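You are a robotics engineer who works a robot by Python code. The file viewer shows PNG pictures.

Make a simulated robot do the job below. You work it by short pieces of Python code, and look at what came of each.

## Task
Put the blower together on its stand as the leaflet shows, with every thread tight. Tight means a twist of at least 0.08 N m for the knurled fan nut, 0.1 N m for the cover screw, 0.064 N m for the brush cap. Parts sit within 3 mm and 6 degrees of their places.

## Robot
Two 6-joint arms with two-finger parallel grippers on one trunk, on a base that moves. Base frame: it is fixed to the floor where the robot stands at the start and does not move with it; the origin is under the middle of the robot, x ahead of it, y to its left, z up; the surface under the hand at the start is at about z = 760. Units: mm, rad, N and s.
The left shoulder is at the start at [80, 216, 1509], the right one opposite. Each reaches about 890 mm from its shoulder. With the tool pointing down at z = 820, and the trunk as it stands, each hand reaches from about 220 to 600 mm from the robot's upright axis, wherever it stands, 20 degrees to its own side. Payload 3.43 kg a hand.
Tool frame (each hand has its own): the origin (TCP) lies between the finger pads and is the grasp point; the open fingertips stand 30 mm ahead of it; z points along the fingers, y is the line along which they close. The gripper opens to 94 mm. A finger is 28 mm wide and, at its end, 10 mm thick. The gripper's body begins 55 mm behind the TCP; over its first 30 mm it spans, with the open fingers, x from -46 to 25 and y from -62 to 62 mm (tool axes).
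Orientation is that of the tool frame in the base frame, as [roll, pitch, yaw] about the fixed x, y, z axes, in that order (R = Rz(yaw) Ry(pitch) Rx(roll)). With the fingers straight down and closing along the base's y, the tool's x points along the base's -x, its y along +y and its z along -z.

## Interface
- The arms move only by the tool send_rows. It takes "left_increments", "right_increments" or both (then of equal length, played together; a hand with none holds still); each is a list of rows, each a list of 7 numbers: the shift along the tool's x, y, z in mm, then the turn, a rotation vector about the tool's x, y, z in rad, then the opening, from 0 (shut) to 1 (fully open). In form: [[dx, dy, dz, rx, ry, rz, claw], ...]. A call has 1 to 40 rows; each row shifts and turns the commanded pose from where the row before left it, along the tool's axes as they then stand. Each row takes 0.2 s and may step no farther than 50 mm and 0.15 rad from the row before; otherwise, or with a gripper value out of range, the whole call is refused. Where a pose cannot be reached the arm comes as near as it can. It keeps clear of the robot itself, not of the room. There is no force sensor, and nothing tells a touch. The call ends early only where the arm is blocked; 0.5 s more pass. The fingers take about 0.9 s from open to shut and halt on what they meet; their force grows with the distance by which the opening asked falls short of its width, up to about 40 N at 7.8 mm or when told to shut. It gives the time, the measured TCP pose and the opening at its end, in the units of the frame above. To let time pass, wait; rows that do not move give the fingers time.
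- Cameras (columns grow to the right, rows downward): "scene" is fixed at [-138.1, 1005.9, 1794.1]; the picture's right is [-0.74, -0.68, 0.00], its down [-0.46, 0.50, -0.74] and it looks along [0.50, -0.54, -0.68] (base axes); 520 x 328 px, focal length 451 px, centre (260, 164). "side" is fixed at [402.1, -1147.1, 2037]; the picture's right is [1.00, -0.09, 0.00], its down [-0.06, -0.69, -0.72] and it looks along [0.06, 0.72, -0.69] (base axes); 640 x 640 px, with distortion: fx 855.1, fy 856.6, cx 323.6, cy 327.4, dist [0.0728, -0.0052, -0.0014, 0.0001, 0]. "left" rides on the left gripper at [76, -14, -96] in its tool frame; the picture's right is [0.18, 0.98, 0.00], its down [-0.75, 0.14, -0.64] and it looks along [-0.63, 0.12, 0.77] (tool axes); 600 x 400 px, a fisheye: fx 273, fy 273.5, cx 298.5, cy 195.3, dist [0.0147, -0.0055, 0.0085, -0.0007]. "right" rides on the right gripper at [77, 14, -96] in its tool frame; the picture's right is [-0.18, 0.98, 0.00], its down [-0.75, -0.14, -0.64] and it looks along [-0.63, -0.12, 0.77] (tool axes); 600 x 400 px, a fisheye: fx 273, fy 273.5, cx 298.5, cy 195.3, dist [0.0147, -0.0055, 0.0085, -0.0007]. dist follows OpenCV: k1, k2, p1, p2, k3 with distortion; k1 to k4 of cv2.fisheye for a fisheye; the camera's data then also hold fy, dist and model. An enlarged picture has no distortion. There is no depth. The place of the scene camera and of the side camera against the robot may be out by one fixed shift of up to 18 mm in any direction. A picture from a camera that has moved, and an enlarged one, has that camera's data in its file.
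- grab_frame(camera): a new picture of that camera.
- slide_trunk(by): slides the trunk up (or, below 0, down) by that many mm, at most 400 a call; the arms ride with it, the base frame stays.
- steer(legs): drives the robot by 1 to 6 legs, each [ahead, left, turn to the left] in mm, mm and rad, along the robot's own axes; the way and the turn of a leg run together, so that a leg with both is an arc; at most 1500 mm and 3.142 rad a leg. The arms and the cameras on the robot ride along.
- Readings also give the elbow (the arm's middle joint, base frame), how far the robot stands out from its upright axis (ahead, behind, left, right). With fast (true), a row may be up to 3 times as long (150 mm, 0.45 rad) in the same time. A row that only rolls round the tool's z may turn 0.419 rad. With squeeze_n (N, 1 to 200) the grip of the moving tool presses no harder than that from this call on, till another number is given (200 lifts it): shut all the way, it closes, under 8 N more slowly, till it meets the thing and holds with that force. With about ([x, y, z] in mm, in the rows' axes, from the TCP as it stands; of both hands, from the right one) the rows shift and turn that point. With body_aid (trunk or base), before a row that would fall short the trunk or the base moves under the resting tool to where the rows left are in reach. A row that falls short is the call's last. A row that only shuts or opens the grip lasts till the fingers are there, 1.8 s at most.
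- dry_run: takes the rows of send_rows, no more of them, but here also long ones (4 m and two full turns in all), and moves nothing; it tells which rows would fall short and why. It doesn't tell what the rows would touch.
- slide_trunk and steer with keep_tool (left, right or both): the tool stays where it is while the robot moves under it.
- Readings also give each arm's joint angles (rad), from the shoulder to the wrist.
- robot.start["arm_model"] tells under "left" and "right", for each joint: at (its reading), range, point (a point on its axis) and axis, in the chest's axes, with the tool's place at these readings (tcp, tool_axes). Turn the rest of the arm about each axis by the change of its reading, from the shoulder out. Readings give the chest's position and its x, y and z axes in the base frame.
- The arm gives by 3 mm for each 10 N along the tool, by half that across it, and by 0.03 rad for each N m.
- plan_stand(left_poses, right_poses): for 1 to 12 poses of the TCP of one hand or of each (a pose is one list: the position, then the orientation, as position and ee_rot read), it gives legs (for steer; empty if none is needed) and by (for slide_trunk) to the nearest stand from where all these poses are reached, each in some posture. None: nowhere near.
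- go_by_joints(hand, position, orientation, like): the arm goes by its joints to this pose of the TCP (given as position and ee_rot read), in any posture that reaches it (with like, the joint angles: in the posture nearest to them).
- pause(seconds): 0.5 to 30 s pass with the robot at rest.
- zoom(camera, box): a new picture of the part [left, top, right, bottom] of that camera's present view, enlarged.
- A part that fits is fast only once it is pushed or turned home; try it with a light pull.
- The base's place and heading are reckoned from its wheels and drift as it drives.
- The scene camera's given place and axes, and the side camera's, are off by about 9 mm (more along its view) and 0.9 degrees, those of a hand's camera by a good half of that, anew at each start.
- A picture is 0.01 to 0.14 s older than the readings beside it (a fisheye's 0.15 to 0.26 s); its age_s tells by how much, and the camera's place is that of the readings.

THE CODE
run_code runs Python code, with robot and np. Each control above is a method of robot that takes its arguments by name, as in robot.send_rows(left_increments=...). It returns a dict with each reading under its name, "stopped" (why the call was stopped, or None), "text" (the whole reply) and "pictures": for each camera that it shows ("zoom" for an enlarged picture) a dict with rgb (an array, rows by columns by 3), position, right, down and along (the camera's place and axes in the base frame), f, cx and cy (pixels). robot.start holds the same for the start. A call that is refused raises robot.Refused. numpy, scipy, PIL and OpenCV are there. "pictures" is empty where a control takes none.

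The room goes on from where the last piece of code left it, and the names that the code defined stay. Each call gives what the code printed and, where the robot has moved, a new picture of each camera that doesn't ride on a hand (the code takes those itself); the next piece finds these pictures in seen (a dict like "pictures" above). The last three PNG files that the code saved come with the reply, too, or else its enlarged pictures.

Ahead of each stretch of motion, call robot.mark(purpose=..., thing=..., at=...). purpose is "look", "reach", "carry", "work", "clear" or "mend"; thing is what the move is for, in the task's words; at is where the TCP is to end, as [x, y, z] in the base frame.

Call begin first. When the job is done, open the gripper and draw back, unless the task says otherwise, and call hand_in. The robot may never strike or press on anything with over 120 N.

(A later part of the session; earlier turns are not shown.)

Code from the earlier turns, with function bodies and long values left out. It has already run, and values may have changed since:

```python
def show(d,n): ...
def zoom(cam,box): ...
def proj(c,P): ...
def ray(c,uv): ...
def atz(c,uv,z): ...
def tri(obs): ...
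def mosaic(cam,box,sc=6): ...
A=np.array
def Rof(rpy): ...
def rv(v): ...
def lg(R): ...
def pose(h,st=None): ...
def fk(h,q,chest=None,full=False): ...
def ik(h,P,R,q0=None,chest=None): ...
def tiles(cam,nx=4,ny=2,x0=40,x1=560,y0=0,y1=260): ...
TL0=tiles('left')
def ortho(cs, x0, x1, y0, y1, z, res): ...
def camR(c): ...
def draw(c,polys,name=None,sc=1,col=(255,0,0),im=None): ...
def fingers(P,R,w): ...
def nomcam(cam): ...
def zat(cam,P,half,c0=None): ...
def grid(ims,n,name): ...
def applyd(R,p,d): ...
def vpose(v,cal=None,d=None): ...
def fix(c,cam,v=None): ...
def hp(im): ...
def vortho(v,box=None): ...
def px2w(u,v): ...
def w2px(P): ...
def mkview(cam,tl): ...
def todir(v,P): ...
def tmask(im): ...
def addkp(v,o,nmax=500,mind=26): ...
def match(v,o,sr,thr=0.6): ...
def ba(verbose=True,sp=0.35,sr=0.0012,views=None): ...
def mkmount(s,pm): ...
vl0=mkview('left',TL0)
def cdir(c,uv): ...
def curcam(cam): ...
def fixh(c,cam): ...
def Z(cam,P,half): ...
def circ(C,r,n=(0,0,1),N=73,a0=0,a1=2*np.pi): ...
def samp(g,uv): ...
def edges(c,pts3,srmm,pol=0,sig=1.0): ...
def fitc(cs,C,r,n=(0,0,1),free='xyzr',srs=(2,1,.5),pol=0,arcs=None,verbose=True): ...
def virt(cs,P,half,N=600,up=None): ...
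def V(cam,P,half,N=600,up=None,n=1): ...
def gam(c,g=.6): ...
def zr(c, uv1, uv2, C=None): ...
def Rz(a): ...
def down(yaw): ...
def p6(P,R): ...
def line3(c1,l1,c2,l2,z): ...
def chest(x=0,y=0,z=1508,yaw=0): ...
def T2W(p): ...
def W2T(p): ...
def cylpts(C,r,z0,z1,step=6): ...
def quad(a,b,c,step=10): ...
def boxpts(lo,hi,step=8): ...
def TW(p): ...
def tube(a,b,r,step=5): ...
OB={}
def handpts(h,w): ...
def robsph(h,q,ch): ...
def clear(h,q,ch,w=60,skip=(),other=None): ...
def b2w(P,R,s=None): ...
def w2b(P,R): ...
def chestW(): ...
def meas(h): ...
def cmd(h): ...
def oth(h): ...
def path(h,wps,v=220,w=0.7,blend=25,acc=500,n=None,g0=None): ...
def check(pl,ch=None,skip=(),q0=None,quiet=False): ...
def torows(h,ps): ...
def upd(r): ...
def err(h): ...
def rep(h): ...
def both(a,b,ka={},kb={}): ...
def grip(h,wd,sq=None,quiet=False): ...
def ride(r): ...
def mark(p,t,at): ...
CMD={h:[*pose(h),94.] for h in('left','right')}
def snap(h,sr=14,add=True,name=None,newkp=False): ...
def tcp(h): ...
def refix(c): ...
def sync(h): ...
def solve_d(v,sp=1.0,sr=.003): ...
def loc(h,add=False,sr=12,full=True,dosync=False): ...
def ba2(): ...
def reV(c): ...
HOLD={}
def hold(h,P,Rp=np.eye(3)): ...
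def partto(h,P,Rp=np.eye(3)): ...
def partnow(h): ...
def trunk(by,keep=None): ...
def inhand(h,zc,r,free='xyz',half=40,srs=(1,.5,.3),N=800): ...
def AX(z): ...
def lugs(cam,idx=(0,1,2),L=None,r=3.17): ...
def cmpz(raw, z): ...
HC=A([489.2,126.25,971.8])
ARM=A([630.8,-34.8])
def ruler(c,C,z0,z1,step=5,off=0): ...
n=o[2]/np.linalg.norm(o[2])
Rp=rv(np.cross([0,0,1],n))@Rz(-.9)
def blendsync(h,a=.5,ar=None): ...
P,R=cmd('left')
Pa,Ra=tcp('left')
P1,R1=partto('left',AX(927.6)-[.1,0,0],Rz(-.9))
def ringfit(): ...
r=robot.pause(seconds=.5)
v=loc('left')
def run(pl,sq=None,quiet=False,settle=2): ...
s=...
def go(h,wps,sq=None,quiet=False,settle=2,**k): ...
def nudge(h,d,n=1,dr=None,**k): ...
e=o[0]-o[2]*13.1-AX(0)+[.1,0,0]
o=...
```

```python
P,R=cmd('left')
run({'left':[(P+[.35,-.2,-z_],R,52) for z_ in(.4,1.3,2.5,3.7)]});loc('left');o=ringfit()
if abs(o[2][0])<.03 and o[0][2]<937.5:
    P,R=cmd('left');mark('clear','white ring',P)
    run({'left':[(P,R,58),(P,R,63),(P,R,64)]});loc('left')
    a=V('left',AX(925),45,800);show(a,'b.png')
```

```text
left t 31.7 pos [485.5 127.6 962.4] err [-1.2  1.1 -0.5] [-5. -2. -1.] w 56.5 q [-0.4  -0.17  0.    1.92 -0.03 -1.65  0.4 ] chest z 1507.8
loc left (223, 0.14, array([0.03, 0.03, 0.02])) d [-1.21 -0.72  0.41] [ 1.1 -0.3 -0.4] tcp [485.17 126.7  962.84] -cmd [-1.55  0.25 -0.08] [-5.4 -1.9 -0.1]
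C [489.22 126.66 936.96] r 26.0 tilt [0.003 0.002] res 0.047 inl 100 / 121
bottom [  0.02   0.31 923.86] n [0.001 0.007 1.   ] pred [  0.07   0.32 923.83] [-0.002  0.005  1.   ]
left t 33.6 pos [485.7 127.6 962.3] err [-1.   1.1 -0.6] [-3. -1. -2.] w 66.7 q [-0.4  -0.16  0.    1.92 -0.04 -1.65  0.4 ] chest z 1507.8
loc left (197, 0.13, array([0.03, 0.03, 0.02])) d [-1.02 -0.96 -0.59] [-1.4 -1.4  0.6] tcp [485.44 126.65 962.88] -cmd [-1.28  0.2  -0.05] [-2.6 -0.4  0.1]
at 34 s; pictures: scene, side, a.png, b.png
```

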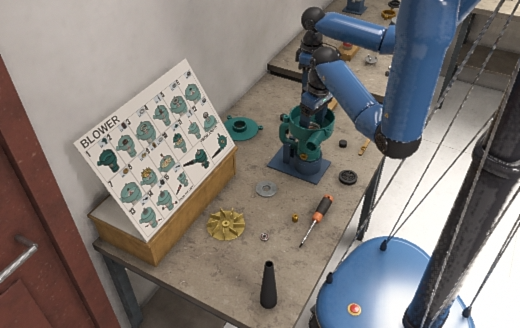

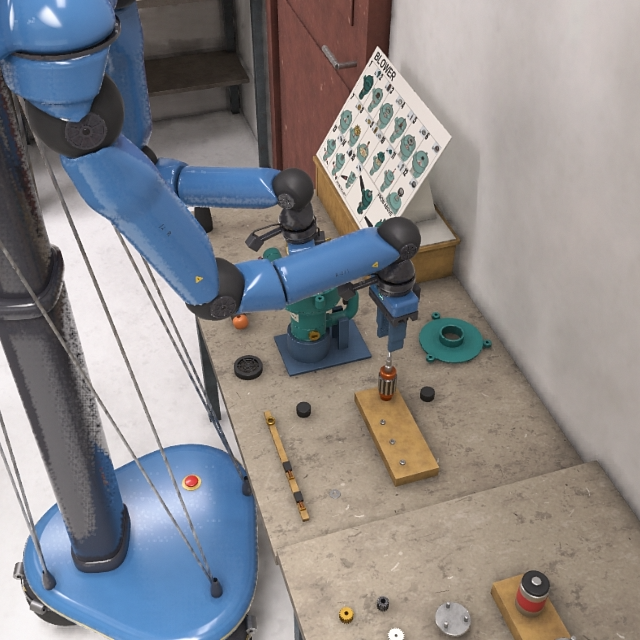

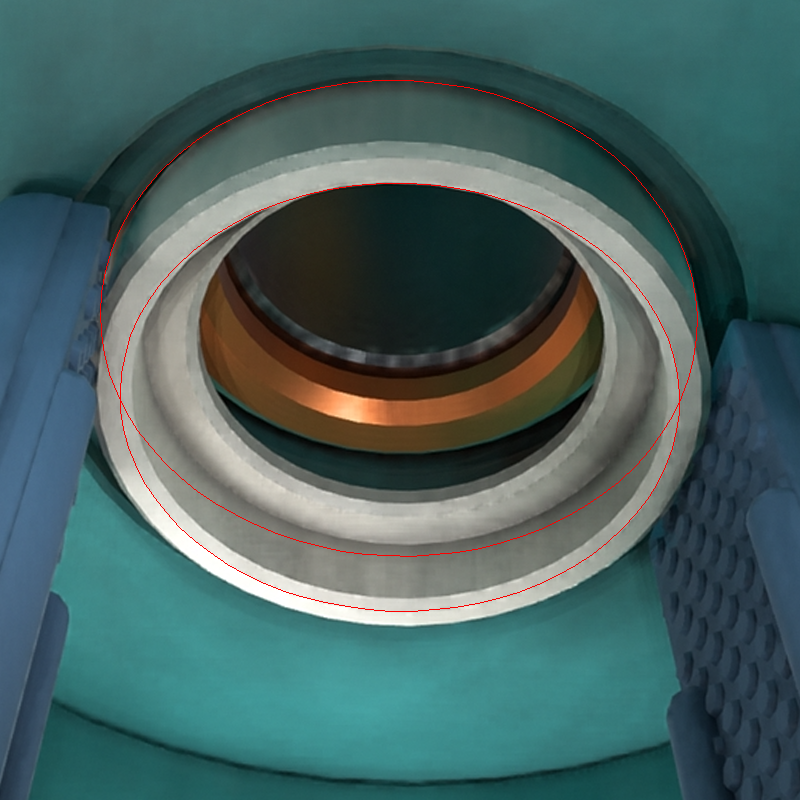

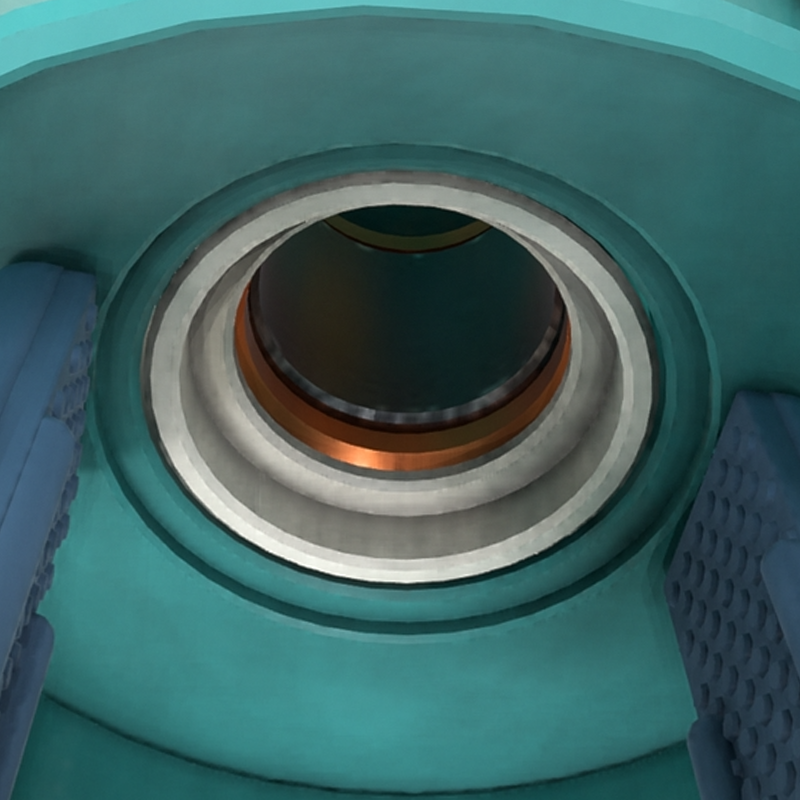

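```python
o=fitc([a],AX(925.8),26,free='xyzab',srs=(.6,.4,.2))
loc('right',add=True)
ra=V('right',[*ARM,885],32,800);sa=V('side',[*ARM,885],32,800,up=[0,0,1])
o1=fitc([ra,sa],[*ARM,909],2.0,srs=(1,.5,.25));o2=fitc([ra,sa],[*o1[0][:2],858.5],13.3,srs=(1,.5,.25))
PLT=A([521.,291.]);pa=virt([fix(t,'left',vl0) for t in TL0],[*PLT,765],42,800,up=[1,0,0]);ps=V('scene',[*PLT,765],42,800,up=[0,0,1])
o3=fitc([pa,ps],[*PLT,766],13.6,srs=(2,1,.5,.25))
grid([draw(x,[circ(*o1),circ(*o2)]) for x in(ra,sa)]+[draw(x,[circ(*o3)]) for x in(pa,ps)],2,'a.png')
```

```text
C [490.05 126.72 924.88] r 26.0 tilt [0.003 0.015] res 0.036 inl 99 / 121
loc right (231, 0.12, array([0.04, 0.04, 0.03])) d [-0.46  0.42 -0.3 ] [ 1.2 -1.1  0.8] tcp [628.77 -36.08 966.11] -cmd [-2.03 -1.28  1.11] [ 0.8 -1.3  5. ]
C [630.39 -34.77 909.55] r 2.05 tilt  res 0.059 inl 122 / 242
C [630.6  -34.84 859.  ] r 13.52 tilt  res 0.053 inl 141 / 242
C [521.38 291.01 766.  ] r 13.75 tilt  res 0.084 inl 151 / 242
at 34 s; pictures: a.png
```

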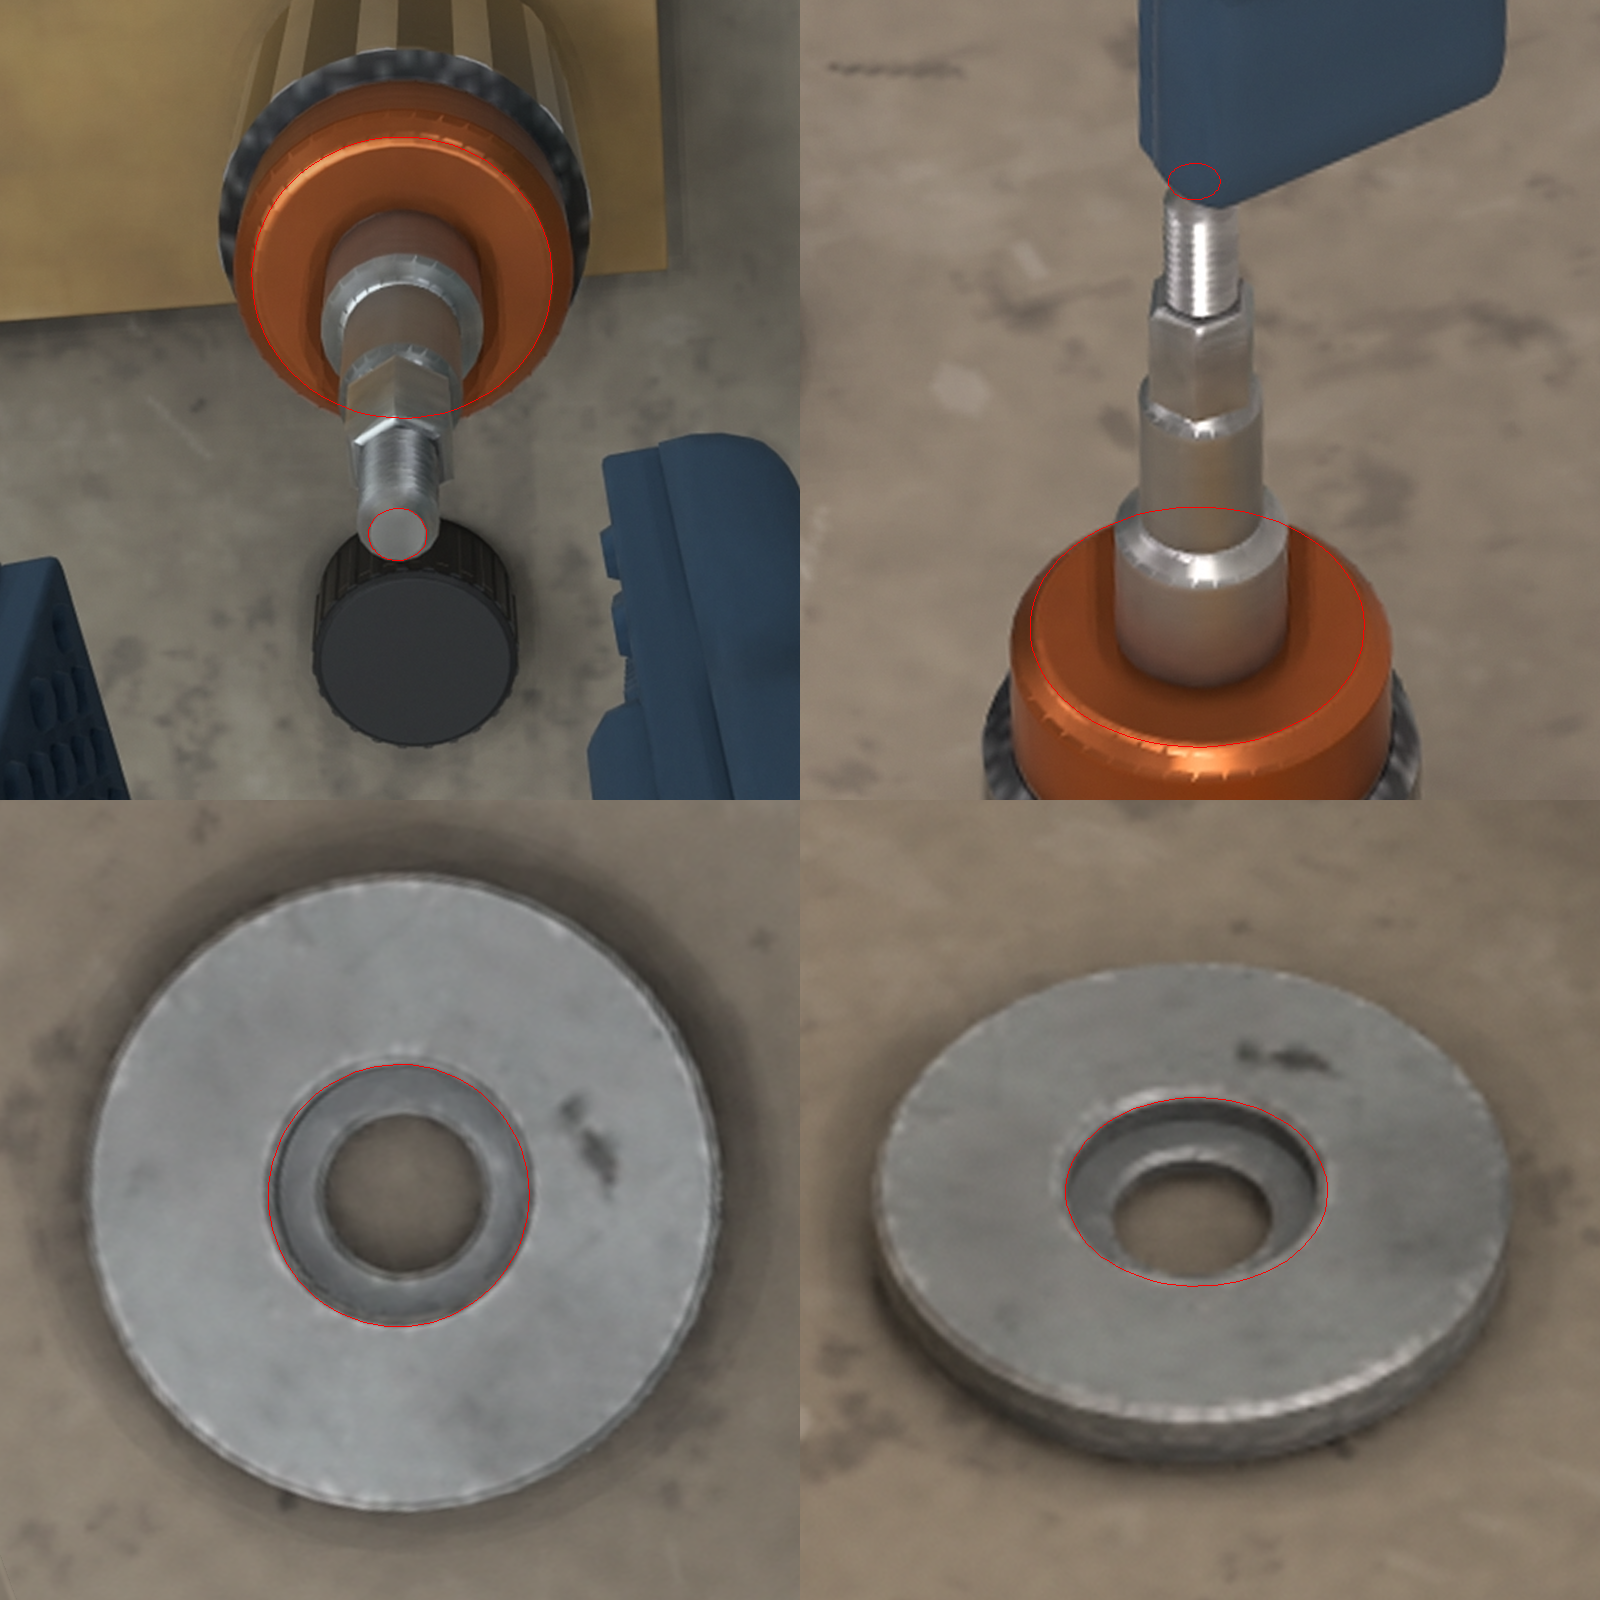

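```python
ARM=A([630.6,-34.85]);PLT=A([521.4,291.0])
sync('left');sync('right')
P,R=cmd('left')
pL=path('left',[(P+[3,0,62],None,70),([521,291,1022],down(-.15),82),([*PLT,835],None,82)],blend=22)
pR=path('right',[([*ARM,940],down(.35),26),([*ARM,904.5],None,24)],v=90)
pl={'left':pL,'right':pR};q,e=check(pl)
q,e=ik('left',A([*PLT,791]),down(-.15),q['left']);print(e,clear('left',q,chestW(),82))
```

```text
left rows 12 ikerr (0.0, 11) margin (0.07, 5) dq 0.18 q [ 0.15 -0.01  0.    1.36  0.   -1.35 -0.3 ] {'housing': (11, 0), 'leaflet': (57, 11), 'table': (45, 11)}
right rows 5 ikerr (0.0, 11) margin (0.4, 5) dq 0.06 q [-0.34  0.34  0.    1.13  0.   -1.47 -0.01] {'armature': (6, 2)}
2.2694574576964716e-09 {'housing': np.float64(34.60103204040427), 'leaflet': np.float64(45.33080075825426), 'nozzle': np.float64(278.2724971377432), 'armature': np.float64(248.9101668700267), 'block': np.float64(245.17737086402835), 'wall': np.float64(259.70059391298184), 'table_arm': np.float64(182.0000307869077), 'table': np.float64(1.9999907366527623)}
at 34 s; pictures: none, as the robot has not moved
```

```python
mark('reach','armature',[*ARM,904.5]);run(pl)
loc('left',add=True);loc('right',add=True)
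pa=V('left',[*PLT,765],42,800);ps=V('scene',[*PLT,765],42,800,up=[0,0,1])
o3=fitc([pa],[*PLT,766],13.75,free='xyr',srs=(1,.5,.25));o4=fitc([pa],[*PLT,766],32.3,free='xyr',srs=(.7,.4,.25))
ra=V('right',[*ARM,885],32,800);o1=fitc([ra],[*ARM,909.3],2.0,free='xyr',srs=(1,.5,.25));o2=fitc([ra],[*ARM,859],13.5,free='xy',srs=(1,.5,.25))
grid([draw(pa,[circ(*o3),circ(*o4)]),ps,draw(ra,[circ(*o1),circ(*o2)]),V('side',[*ARM,885],42,800,up=[0,0,1])],2,'a.png')
```

```text
left t 36.7 pos [523.  289.3 833.4] err [ 1.6 -1.7 -1.6] [-0.  0. -1.] w 81.8 q [ 0.14 -0.01  0.    1.36  0.   -1.35 -0.29] chest z 1507.8
right t 36.7 pos [633.5 -34.9 904.2] err [ 2.9 -0.1 -0.3] [ 2.  1. -3.] w 23.9 q [-0.33  0.34  0.    1.13  0.   -1.47 -0.01] chest z 1507.8
loc left (102, 0.12, array([0.03, 0.03, 0.04])) d [-0.92  0.34  1.19] [-0.3  2.3  0.2] tcp [522.36 290.47 834.81] -cmd [ 0.96 -0.53 -0.19] [-1.2  2.1 -1.2]
loc right (199, 0.12, array([0.03, 0.03, 0.02])) d [-0.76 -0.89 -0.47] [0.8 0.  0.2] tcp [632.46 -34.33 903.68] -cmd [ 1.86  0.52 -0.82] [ 0.4  3.1 -3.8]
C [522.   291.08 766.  ] r 13.24 tilt  res 0.018 inl 121 / 121
C [522.56 291.13 766.  ] r 32.71 tilt  res 0.042 inl 88 / 121
C [630.41 -34.77 909.3 ] r 1.97 tilt  res 0.017 inl 113 / 121
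C [630.54 -34.94 859.  ] r 13.5 tilt  res 0.071 inl 66 / 121
at 37 s; pictures: scene, side, a.png
```

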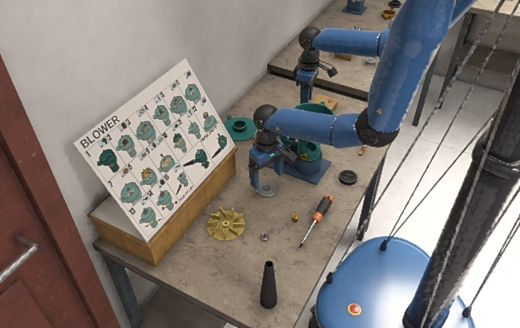

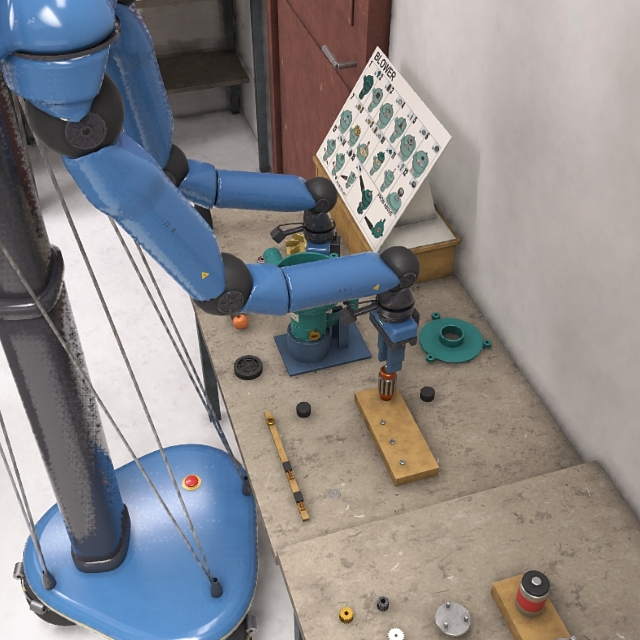

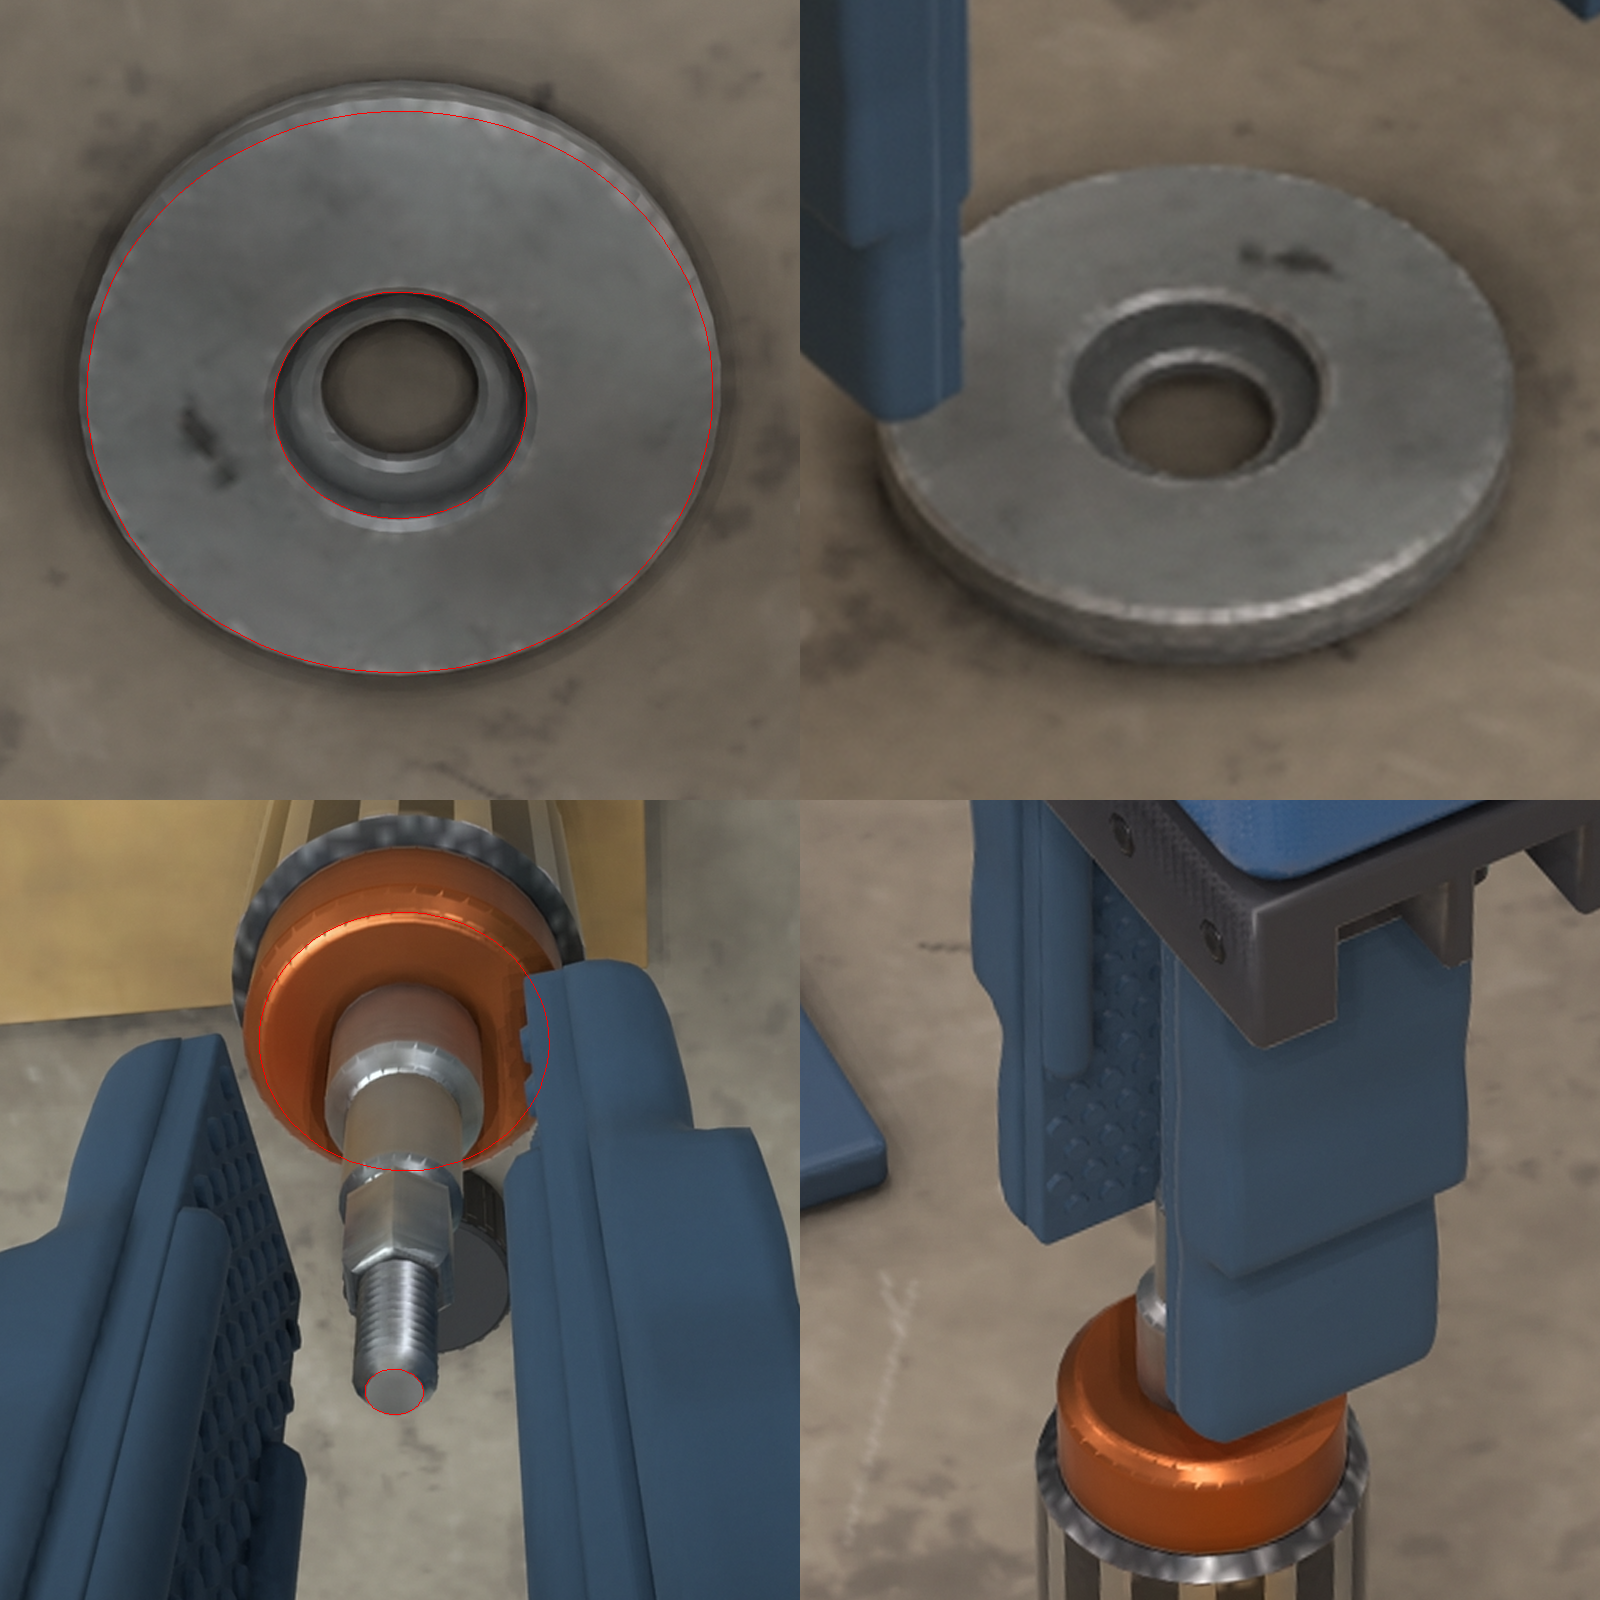

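```python
PLT=A([521.9,291.05]);ARM=A([630.5,-34.85])
blendsync('left',.7,.5)
P,R=cmd('right');d=A([*ARM,904.6])-tcp('right')[0]
pR=[(P+d*.6,R,20),(P+d,R,14),(P+d,R,8),(P+d,R,0)]
pL=path('left',[([*PLT,792.5],down(-.15),76)],v=70)
run({'left':pL,'right':pR})
loc('left');loc('right')
ra=V('right',[*ARM,885],32,800);o1=fitc([ra],[*ARM,909.3],2.0,free='xyr',srs=(1,.5,.25));o2=fitc([ra],[*ARM,859],13.5,free='xy',srs=(1,.5,.25))
grid([draw(ra,[circ(*o1),circ(*o2)]),V('left',[*PLT,765],52,800)],2,'a.png')
```

```text
left t 38.0 pos [521.3 289.9 792.8] err [-0.6 -1.1  0.3] [-0.  1. -1.] w 75.6 q [ 0.14  0.04  0.    1.16  0.   -1.2  -0.3 ] chest z 1507.8
right t 38.0 pos [631.3 -34.3 904.2] err [ 2.7  1.  -1.2] [-2.  1. -4.] w 9.5 q [-0.34  0.34  0.    1.13 -0.   -1.47 -0.01] chest z 1507.8
loc left (68, 0.14, array([0.03, 0.03, 0.04])) d [-0.55 -0.2  -0.02] [-0.2  2.  -0.5] tcp [521.9  290.63 792.9 ] -cmd [ 0.   -0.42  0.4 ] [-0.6  3.  -1.4]
loc right (187, 0.12, array([0.03, 0.04, 0.02])) d [-1.32  0.53  0.93] [ 0.5  0.6 -1.2] tcp [631.19 -33.87 904.24] -cmd [ 2.55  1.5  -1.18] [-2.7  2.6 -4. ]
C [629.89 -35.27 909.3 ] r 1.6 tilt  res 0.044 inl 50 / 121
C [630.29 -34.4  859.  ] r 13.5 tilt  res 0.068 inl 53 / 121
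at 38 s; pictures: scene, side, a.png
```

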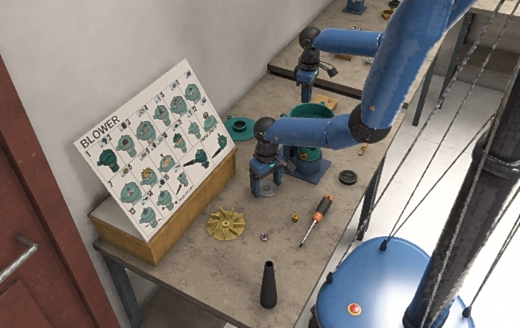

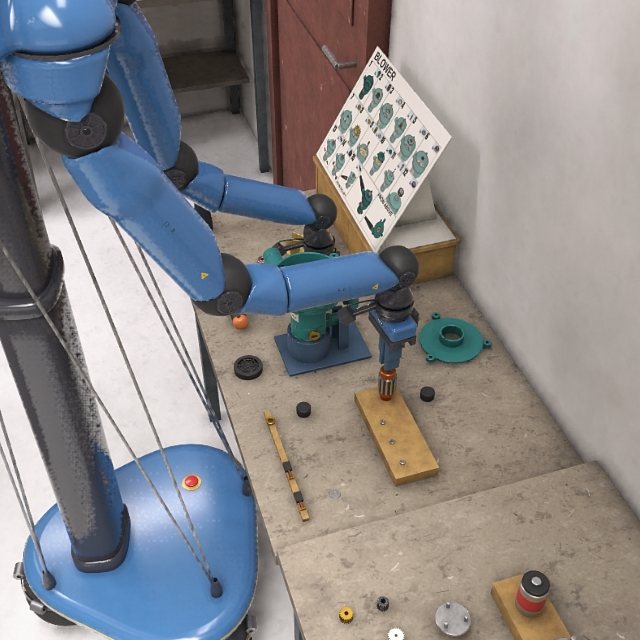

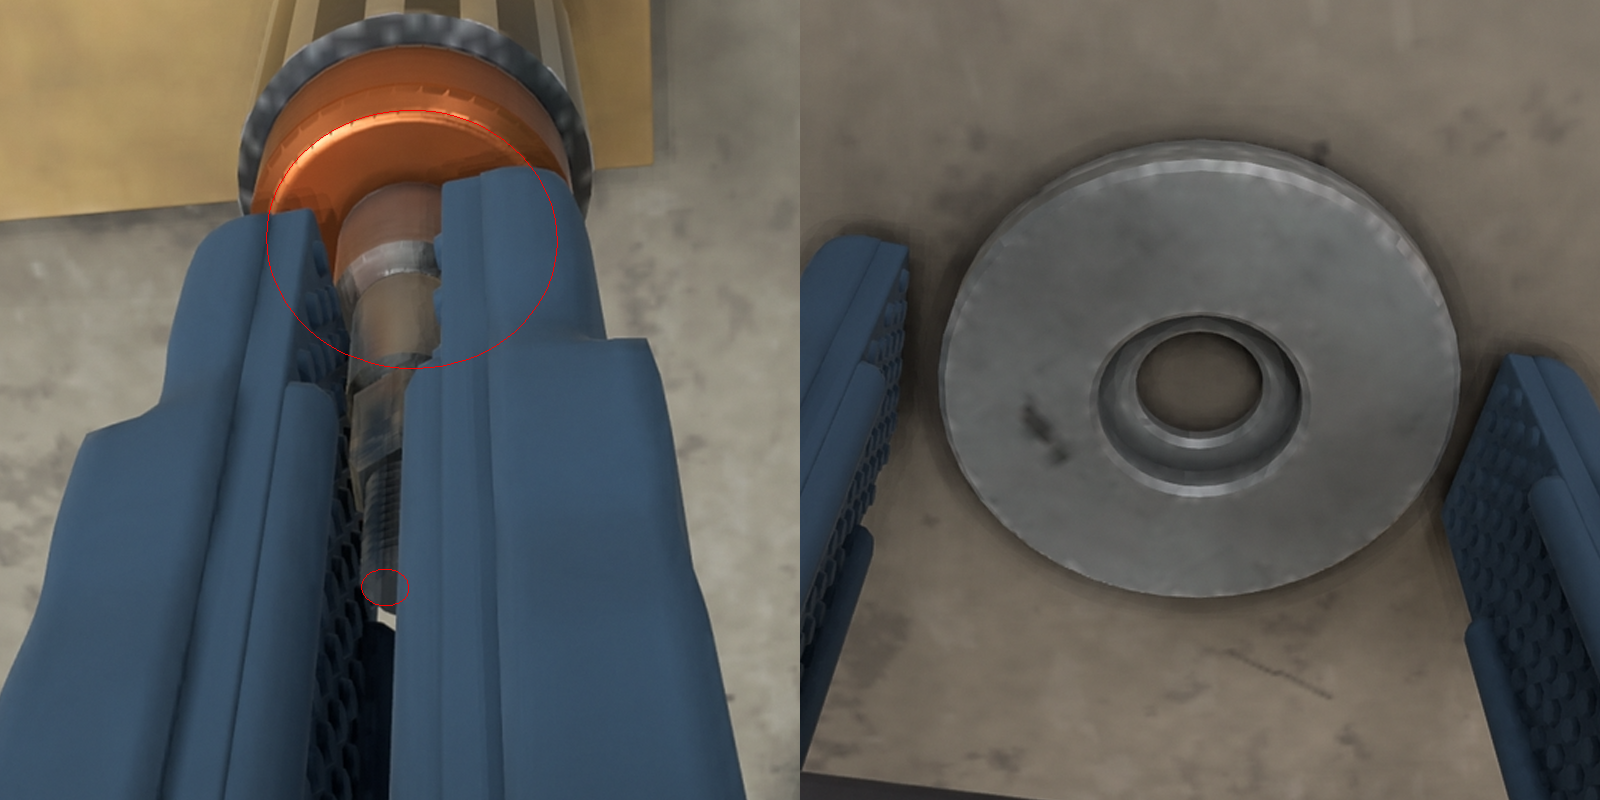

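```python
hold('right',[630.5,-34.6,909.3])   # reference point: top of the shaft
P,R=cmd('right');Pl,Rl=cmd('left')
mark('carry','armature',AX(990))
pR=path('right',[(P+[0,0,155],None,None)],v=150,acc=200)
pL=[(Pl+[0,.3,-.3],Rl,70),(Pl+[0,.3,-.3],Rl,64),(Pl+[0,.3,-.3],Rl,58)]
del OB['armature']
run({'left':pL,'right':pR})
loc('left');loc('right',add=True)
P,R=partnow('right');print(P,R[:,2])
def cylo(P,n,prof,c):
    o=[]
    for z0,z1,r in prof:
        s=np.cross(n,c['position']-P);s/=np.linalg.norm(s)
        for k in(-1,1): o.append(A([P+n*z0+k*r*s,P+n*z1+k*r*s]))
    return o
prof=[(0,-12,3),(-36,-50,7),(-51,-63,15.2),(-65,-104,17.9),(-115,-135,11)]
cs=[V(cam,P-[0,0,95],70,800,up=[0,0,1]) for cam in('side','scene')]
grid([draw(c,cylo(P,R[:,2],prof,c)+[(P-R[:,2]*z)[None] for z in(130,140,150,160)]) for c in cs],2,'a.png')
```

```text
hold right [ 0.91 -0.46 -5.06] [ 0.003 -0.002 -1.   ]
left t 40.4 pos [523.6 289.8 791.9] err [ 1.7 -1.5 -0.3] [ 2.  3. -1.] w 65.2 q [ 0.14  0.04  0.    1.15  0.   -1.2  -0.3 ] chest z 1507.5
right t 40.4 pos [ 631.1  -33.4 1058.6] err [ 2.5  1.9 -1.8] [-0.  2. -4.] w 9.5 q [-0.34  0.35  0.    1.6   0.   -1.96 -0.01] chest z 1507.5
loc left (76, 0.12, array([0.03, 0.03, 0.03])) d [0.17 0.24 0.64] [ 0.1  0.7 -0.4] tcp [522.22 291.32 792.91] -cmd [ 0.32 -0.03  0.71] [-0.6  5.  -1.5]
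loc right (277, 0.08, array([0.07, 0.06, 0.03])) d [ 1.88  0.11 -0.28] [-1.2 -0.8  0.4] tcp [ 632.37  -33.58 1057.71] -cmd [ 3.73  1.79 -2.71] [-0.1  4.6 -3.7]
[ 631.696  -34.327 1062.772] [ 0.002 -0.003  1.   ]
at 40 s; pictures: scene, side, a.png
```

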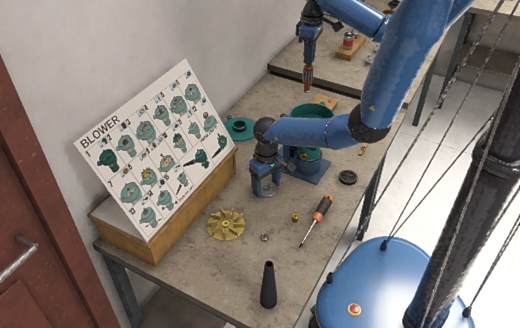

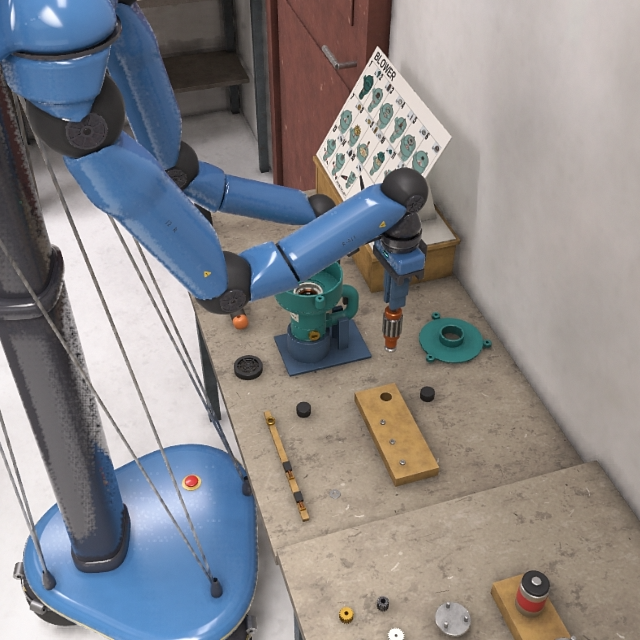

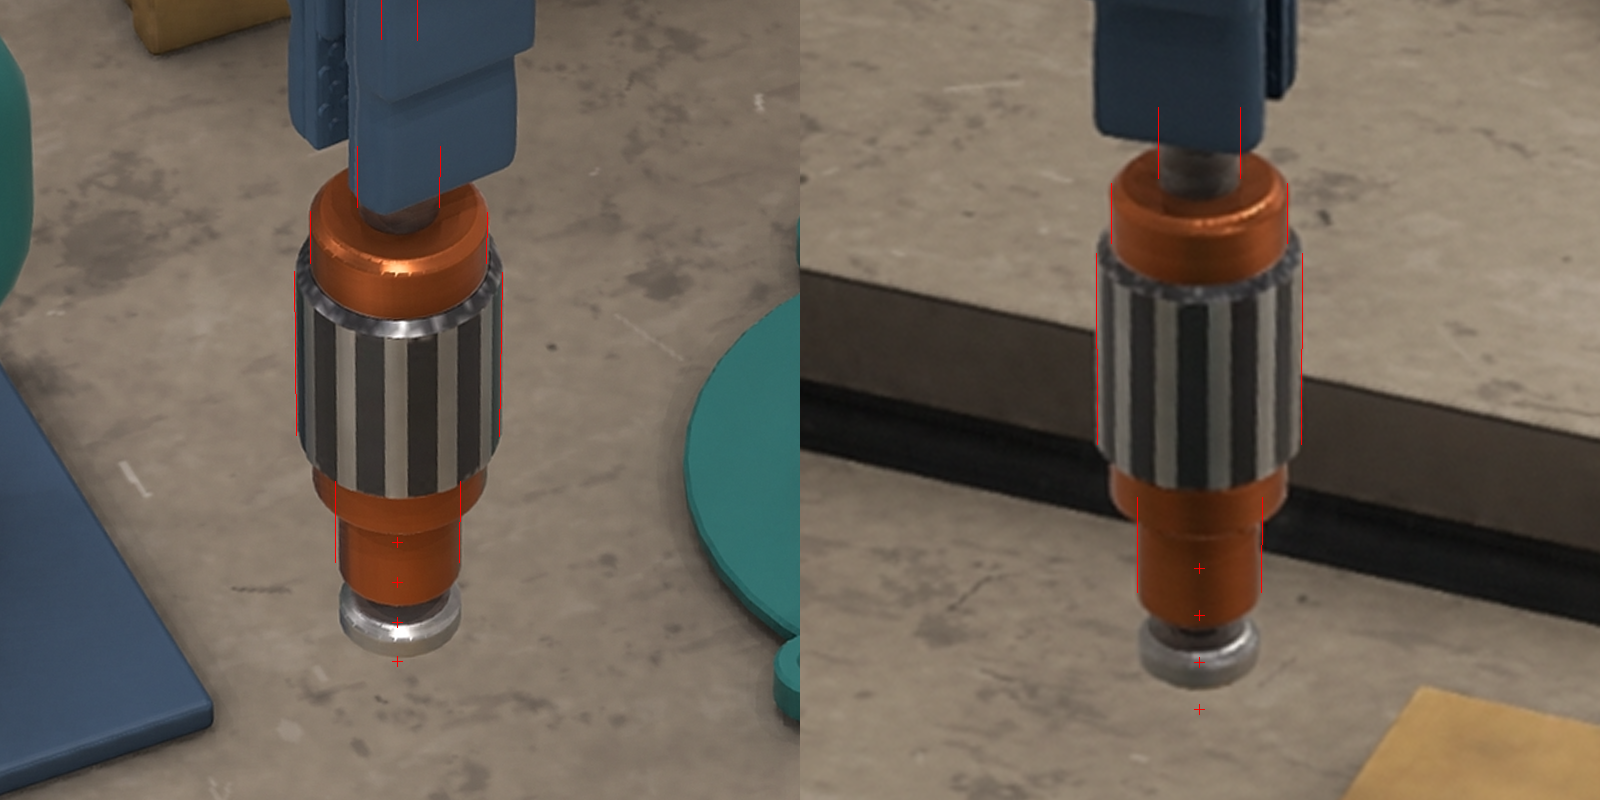

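```python
P,R=partnow('right');R=rv([0,-.0025,0])@R
hold('right',P-R[:,2]*150+[.0,0,0],R)   # reference: bottom centre
sync('right')
SH=chestW()[0]+[80,-216,0]
def tilted(B,t,yaw):
    r=(A(B)-SH)[:2];r/=np.linalg.norm(r);ax=A([r[1],-r[0],0]);return partto('right',B,rv(ax*t)@Rz(yaw))
def need(B,yaw):
    for t in np.arange(0,.4,.01):
        q,e=ik('right',*tilted(B,t,yaw),chest=chestW())
        if e<.1 and q[5]>-1.98: return round(t,2)
Bs=[([605,-5,960],.1),([575,30,984],.2),([500,114,984],.4),(AX(960),.45),(AX(940),.45),(AX(925),.45),(AX(915),.45)]
print([need(*b) for b in Bs])
```

```text
hold right [  0.06  -0.34 144.94] [ 0.006 -0.001 -1.   ]
[np.float64(0.19), np.float64(0.28), np.float64(0.28), np.float64(0.21), np.float64(0.14), np.float64(0.08), np.float64(0.04)]
at 40 s; pictures: none, as the robot has not moved
```

```python
W_=[([615,-15,945],.16,.05),([598,4,972],.26,.12),([570,36,985],.30,.2),([503,110,985],.30,.4),(AX(962),.23,.45),(AX(940),.16,.45),(AX(915),.06,.45),(AX(900),0,.45),(AX(878),0,.45)]
pl={'right':path('right',[(*tilted(*w),None) for w in W_],v=130,w=.45,blend=8,acc=250)}
q,e=check(pl)
for p,R,g in pl['right']:
    b=p+R@HOLD['right'][0]-HC;print(int(np.hypot(*b[:2])),int(b[2]),end=' | ')
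if e<.5:
    run(pl);loc('right',add=True);P,R=partnow('right');print(P,R[:,2])
    prof=[(114,100,7),(99,87,15.2),(85,46,17.9)]
    cs=[V(cam,P+[0,0,75],55,700,up=[0,0,1]) for cam in('side','scene')]+[V('right',P+[0,0,75],45,700)]
    grid([draw(c,cylo(P,R[:,2],prof,c)) for c in cs],3,'a.png')
```

```text
right rows 16 ikerr (0.0, 15) margin (0.05, 5) dq 0.14 q [-0.81  0.24  0.    1.65 -0.   -1.89  0.02] {'housing': (50, 15), 'other': (41, 15)}
212 -56 | 204 -46 | 192 -31 | 177 -14 | 158 1 | 132 9 | 105 13 | 77 13 | 48 13 | 21 11 | 3 -6 | 0 -30 | 0 -53 | 0 -74 | 0 -88 | 0 -93 | right t 44.3 pos [ 488.4  125.2 1024.7] err [-1.1 -2.   1.8] [ 4. -2.  1.] w 9.5 q [-0.81  0.23  0.    1.66  0.   -1.9   0.02] chest z 1507.5
loc right (410, 0.09, array([0.03, 0.03, 0.01])) d [-0.28 -1.56 -0.09] [0.3 0.7 0.7] tcp [ 487.85  125.32 1023.6 ] -cmd [-1.64 -1.89  0.67] [ 4.1 -1.6  0.2]
[487.786 124.955 878.667] [-0.002 -0.004  1.   ]
at 44 s; pictures: scene, side
```

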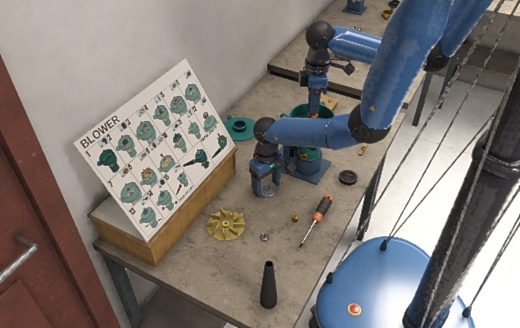

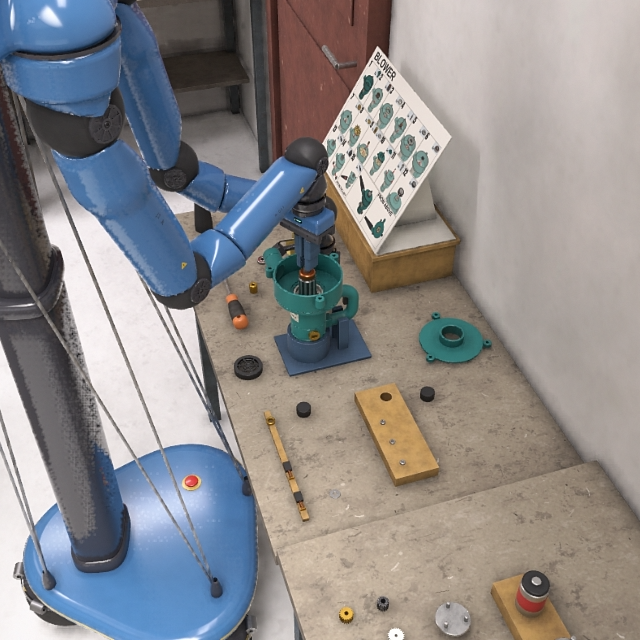

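View /workdir/runs/start0/a.png

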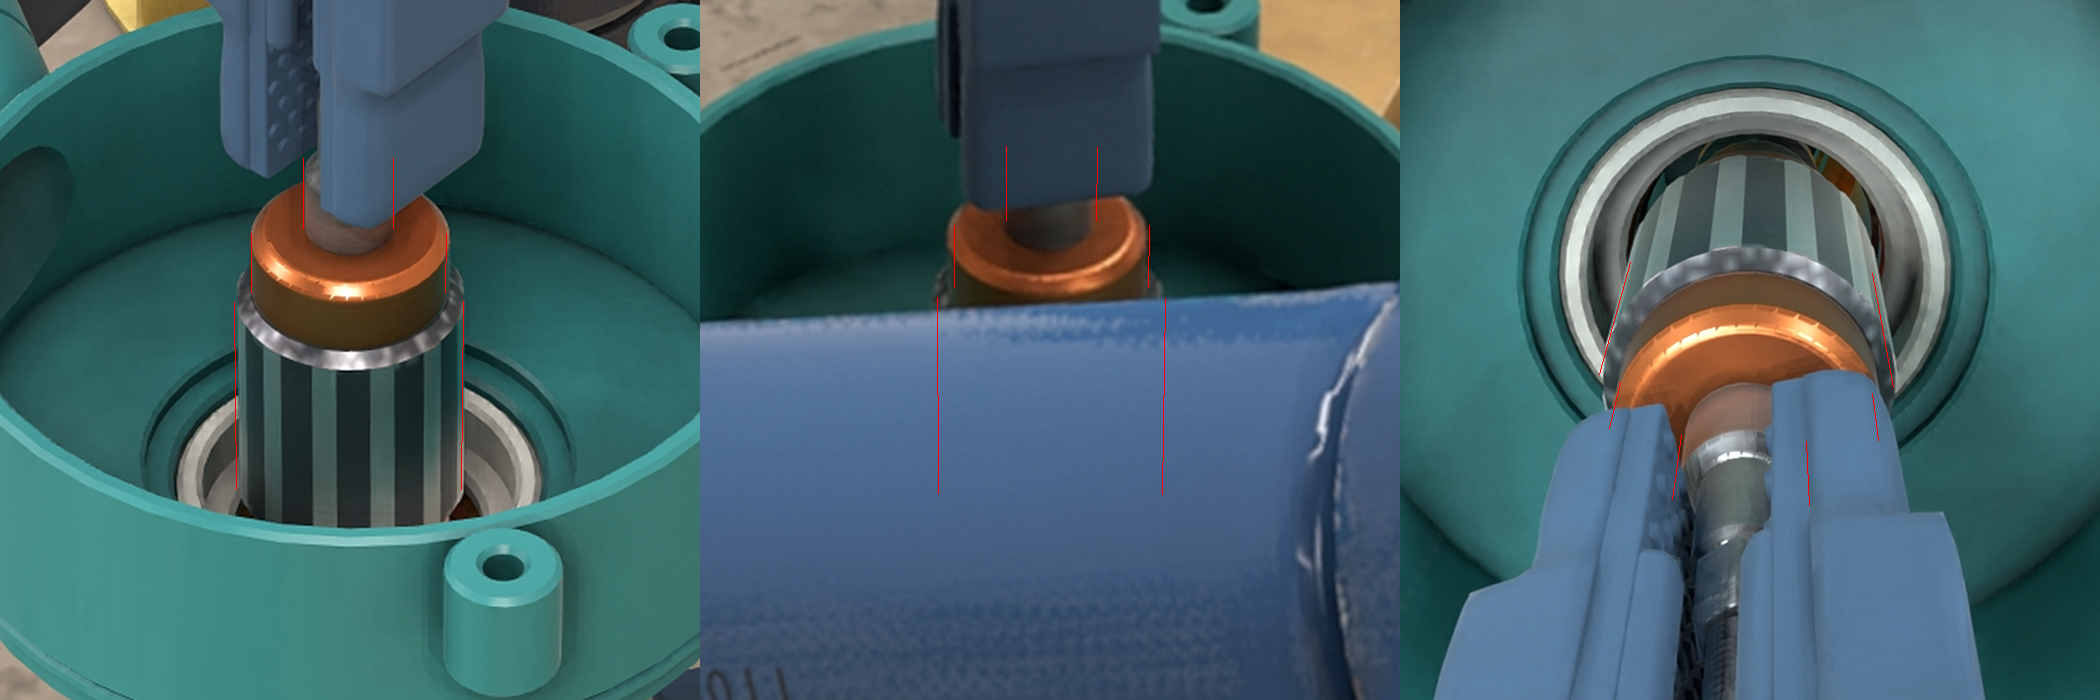

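```python
P,R=partnow('right');hold('right',P+[.35,.4,0],R)
def corr(h,target,Rp=None,gain=1.,gr=.7):
    "commanded pose that brings the held part's reference point to target, from the last localisation"
    P,R=partnow(h);Pc,Rc=cmd(h);pt,_=tcp(h)
    dr=np.zeros(3) if Rp is None else gr*(lg(Rp@R.T) if np.ndim(Rp)==2 else np.cross(R[:,2],Rp))
    return Pc+(A(target,float)-P)+(pt-P)@rv(dr).T-(pt-P),rv(dr)@Rc
UP=A([0,0,1.])
for zb in(862,838):
    P1,R1=corr('right',AX(zb),UP);P0=cmd('right')[0]
    go('right',[([P1[0],P1[1],P0[2]-3],R1,None),(P1,None,None)],v=35,blend=1)
    loc('right');P,R=partnow('right');print((P-AX(0)).round(2),R[:,2])
    if P[2]-zb>2: break
cs=[V('side',P+[0,0,95],55,800,up=[0,0,1]),V('right',P+[0,0,85],45,800)]
grid([draw(c,cylo(P,R[:,2],prof,c)) for c in cs],2,'a.png')
```

```text
hold right [ -0.47  -0.31 144.94] [ 0.006 -0.001 -1.   ]
right t 45.4 pos [ 490.6  126.9 1006.6] err [-0.1 -1.6  0.3] [ 7. -1.  1.] w 9.5 q [-0.81  0.23  0.    1.61  0.   -1.84  0.02] chest z 1507.5
loc right (382, 0.1, array([0.03, 0.03, 0.01])) d [ 0.15 -0.29 -0.47] [-1.8 -0.3 -0. ] tcp [ 489.98  127.18 1007.18] -cmd [-0.73 -1.33  0.92] [ 6.3 -2.1  0.3]
[  0.98   0.88 862.25] [-0.001 -0.003  1.   ]
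right t 46.9 pos [488.5 127.3 983.7] err [-1.3 -0.7  1.7] [ 3. -4.  0.] w 9.5 q [-0.82  0.22  0.    1.55 -0.   -1.78  0.02] chest z 1507.5
loc right (326, 0.14, array([0.03, 0.03, 0.01])) d [ 0.18 -0.06 -0.58] [-0.9  0.4 -0.3] tcp [488.95 127.03 983.06] -cmd [-0.87 -0.95  1.04] [ 0.3 -3.7  0.4]
[  0.09  -0.48 838.13] [-0.002  0.005  1.   ]
at 47 s; pictures: scene, side, a.png
```

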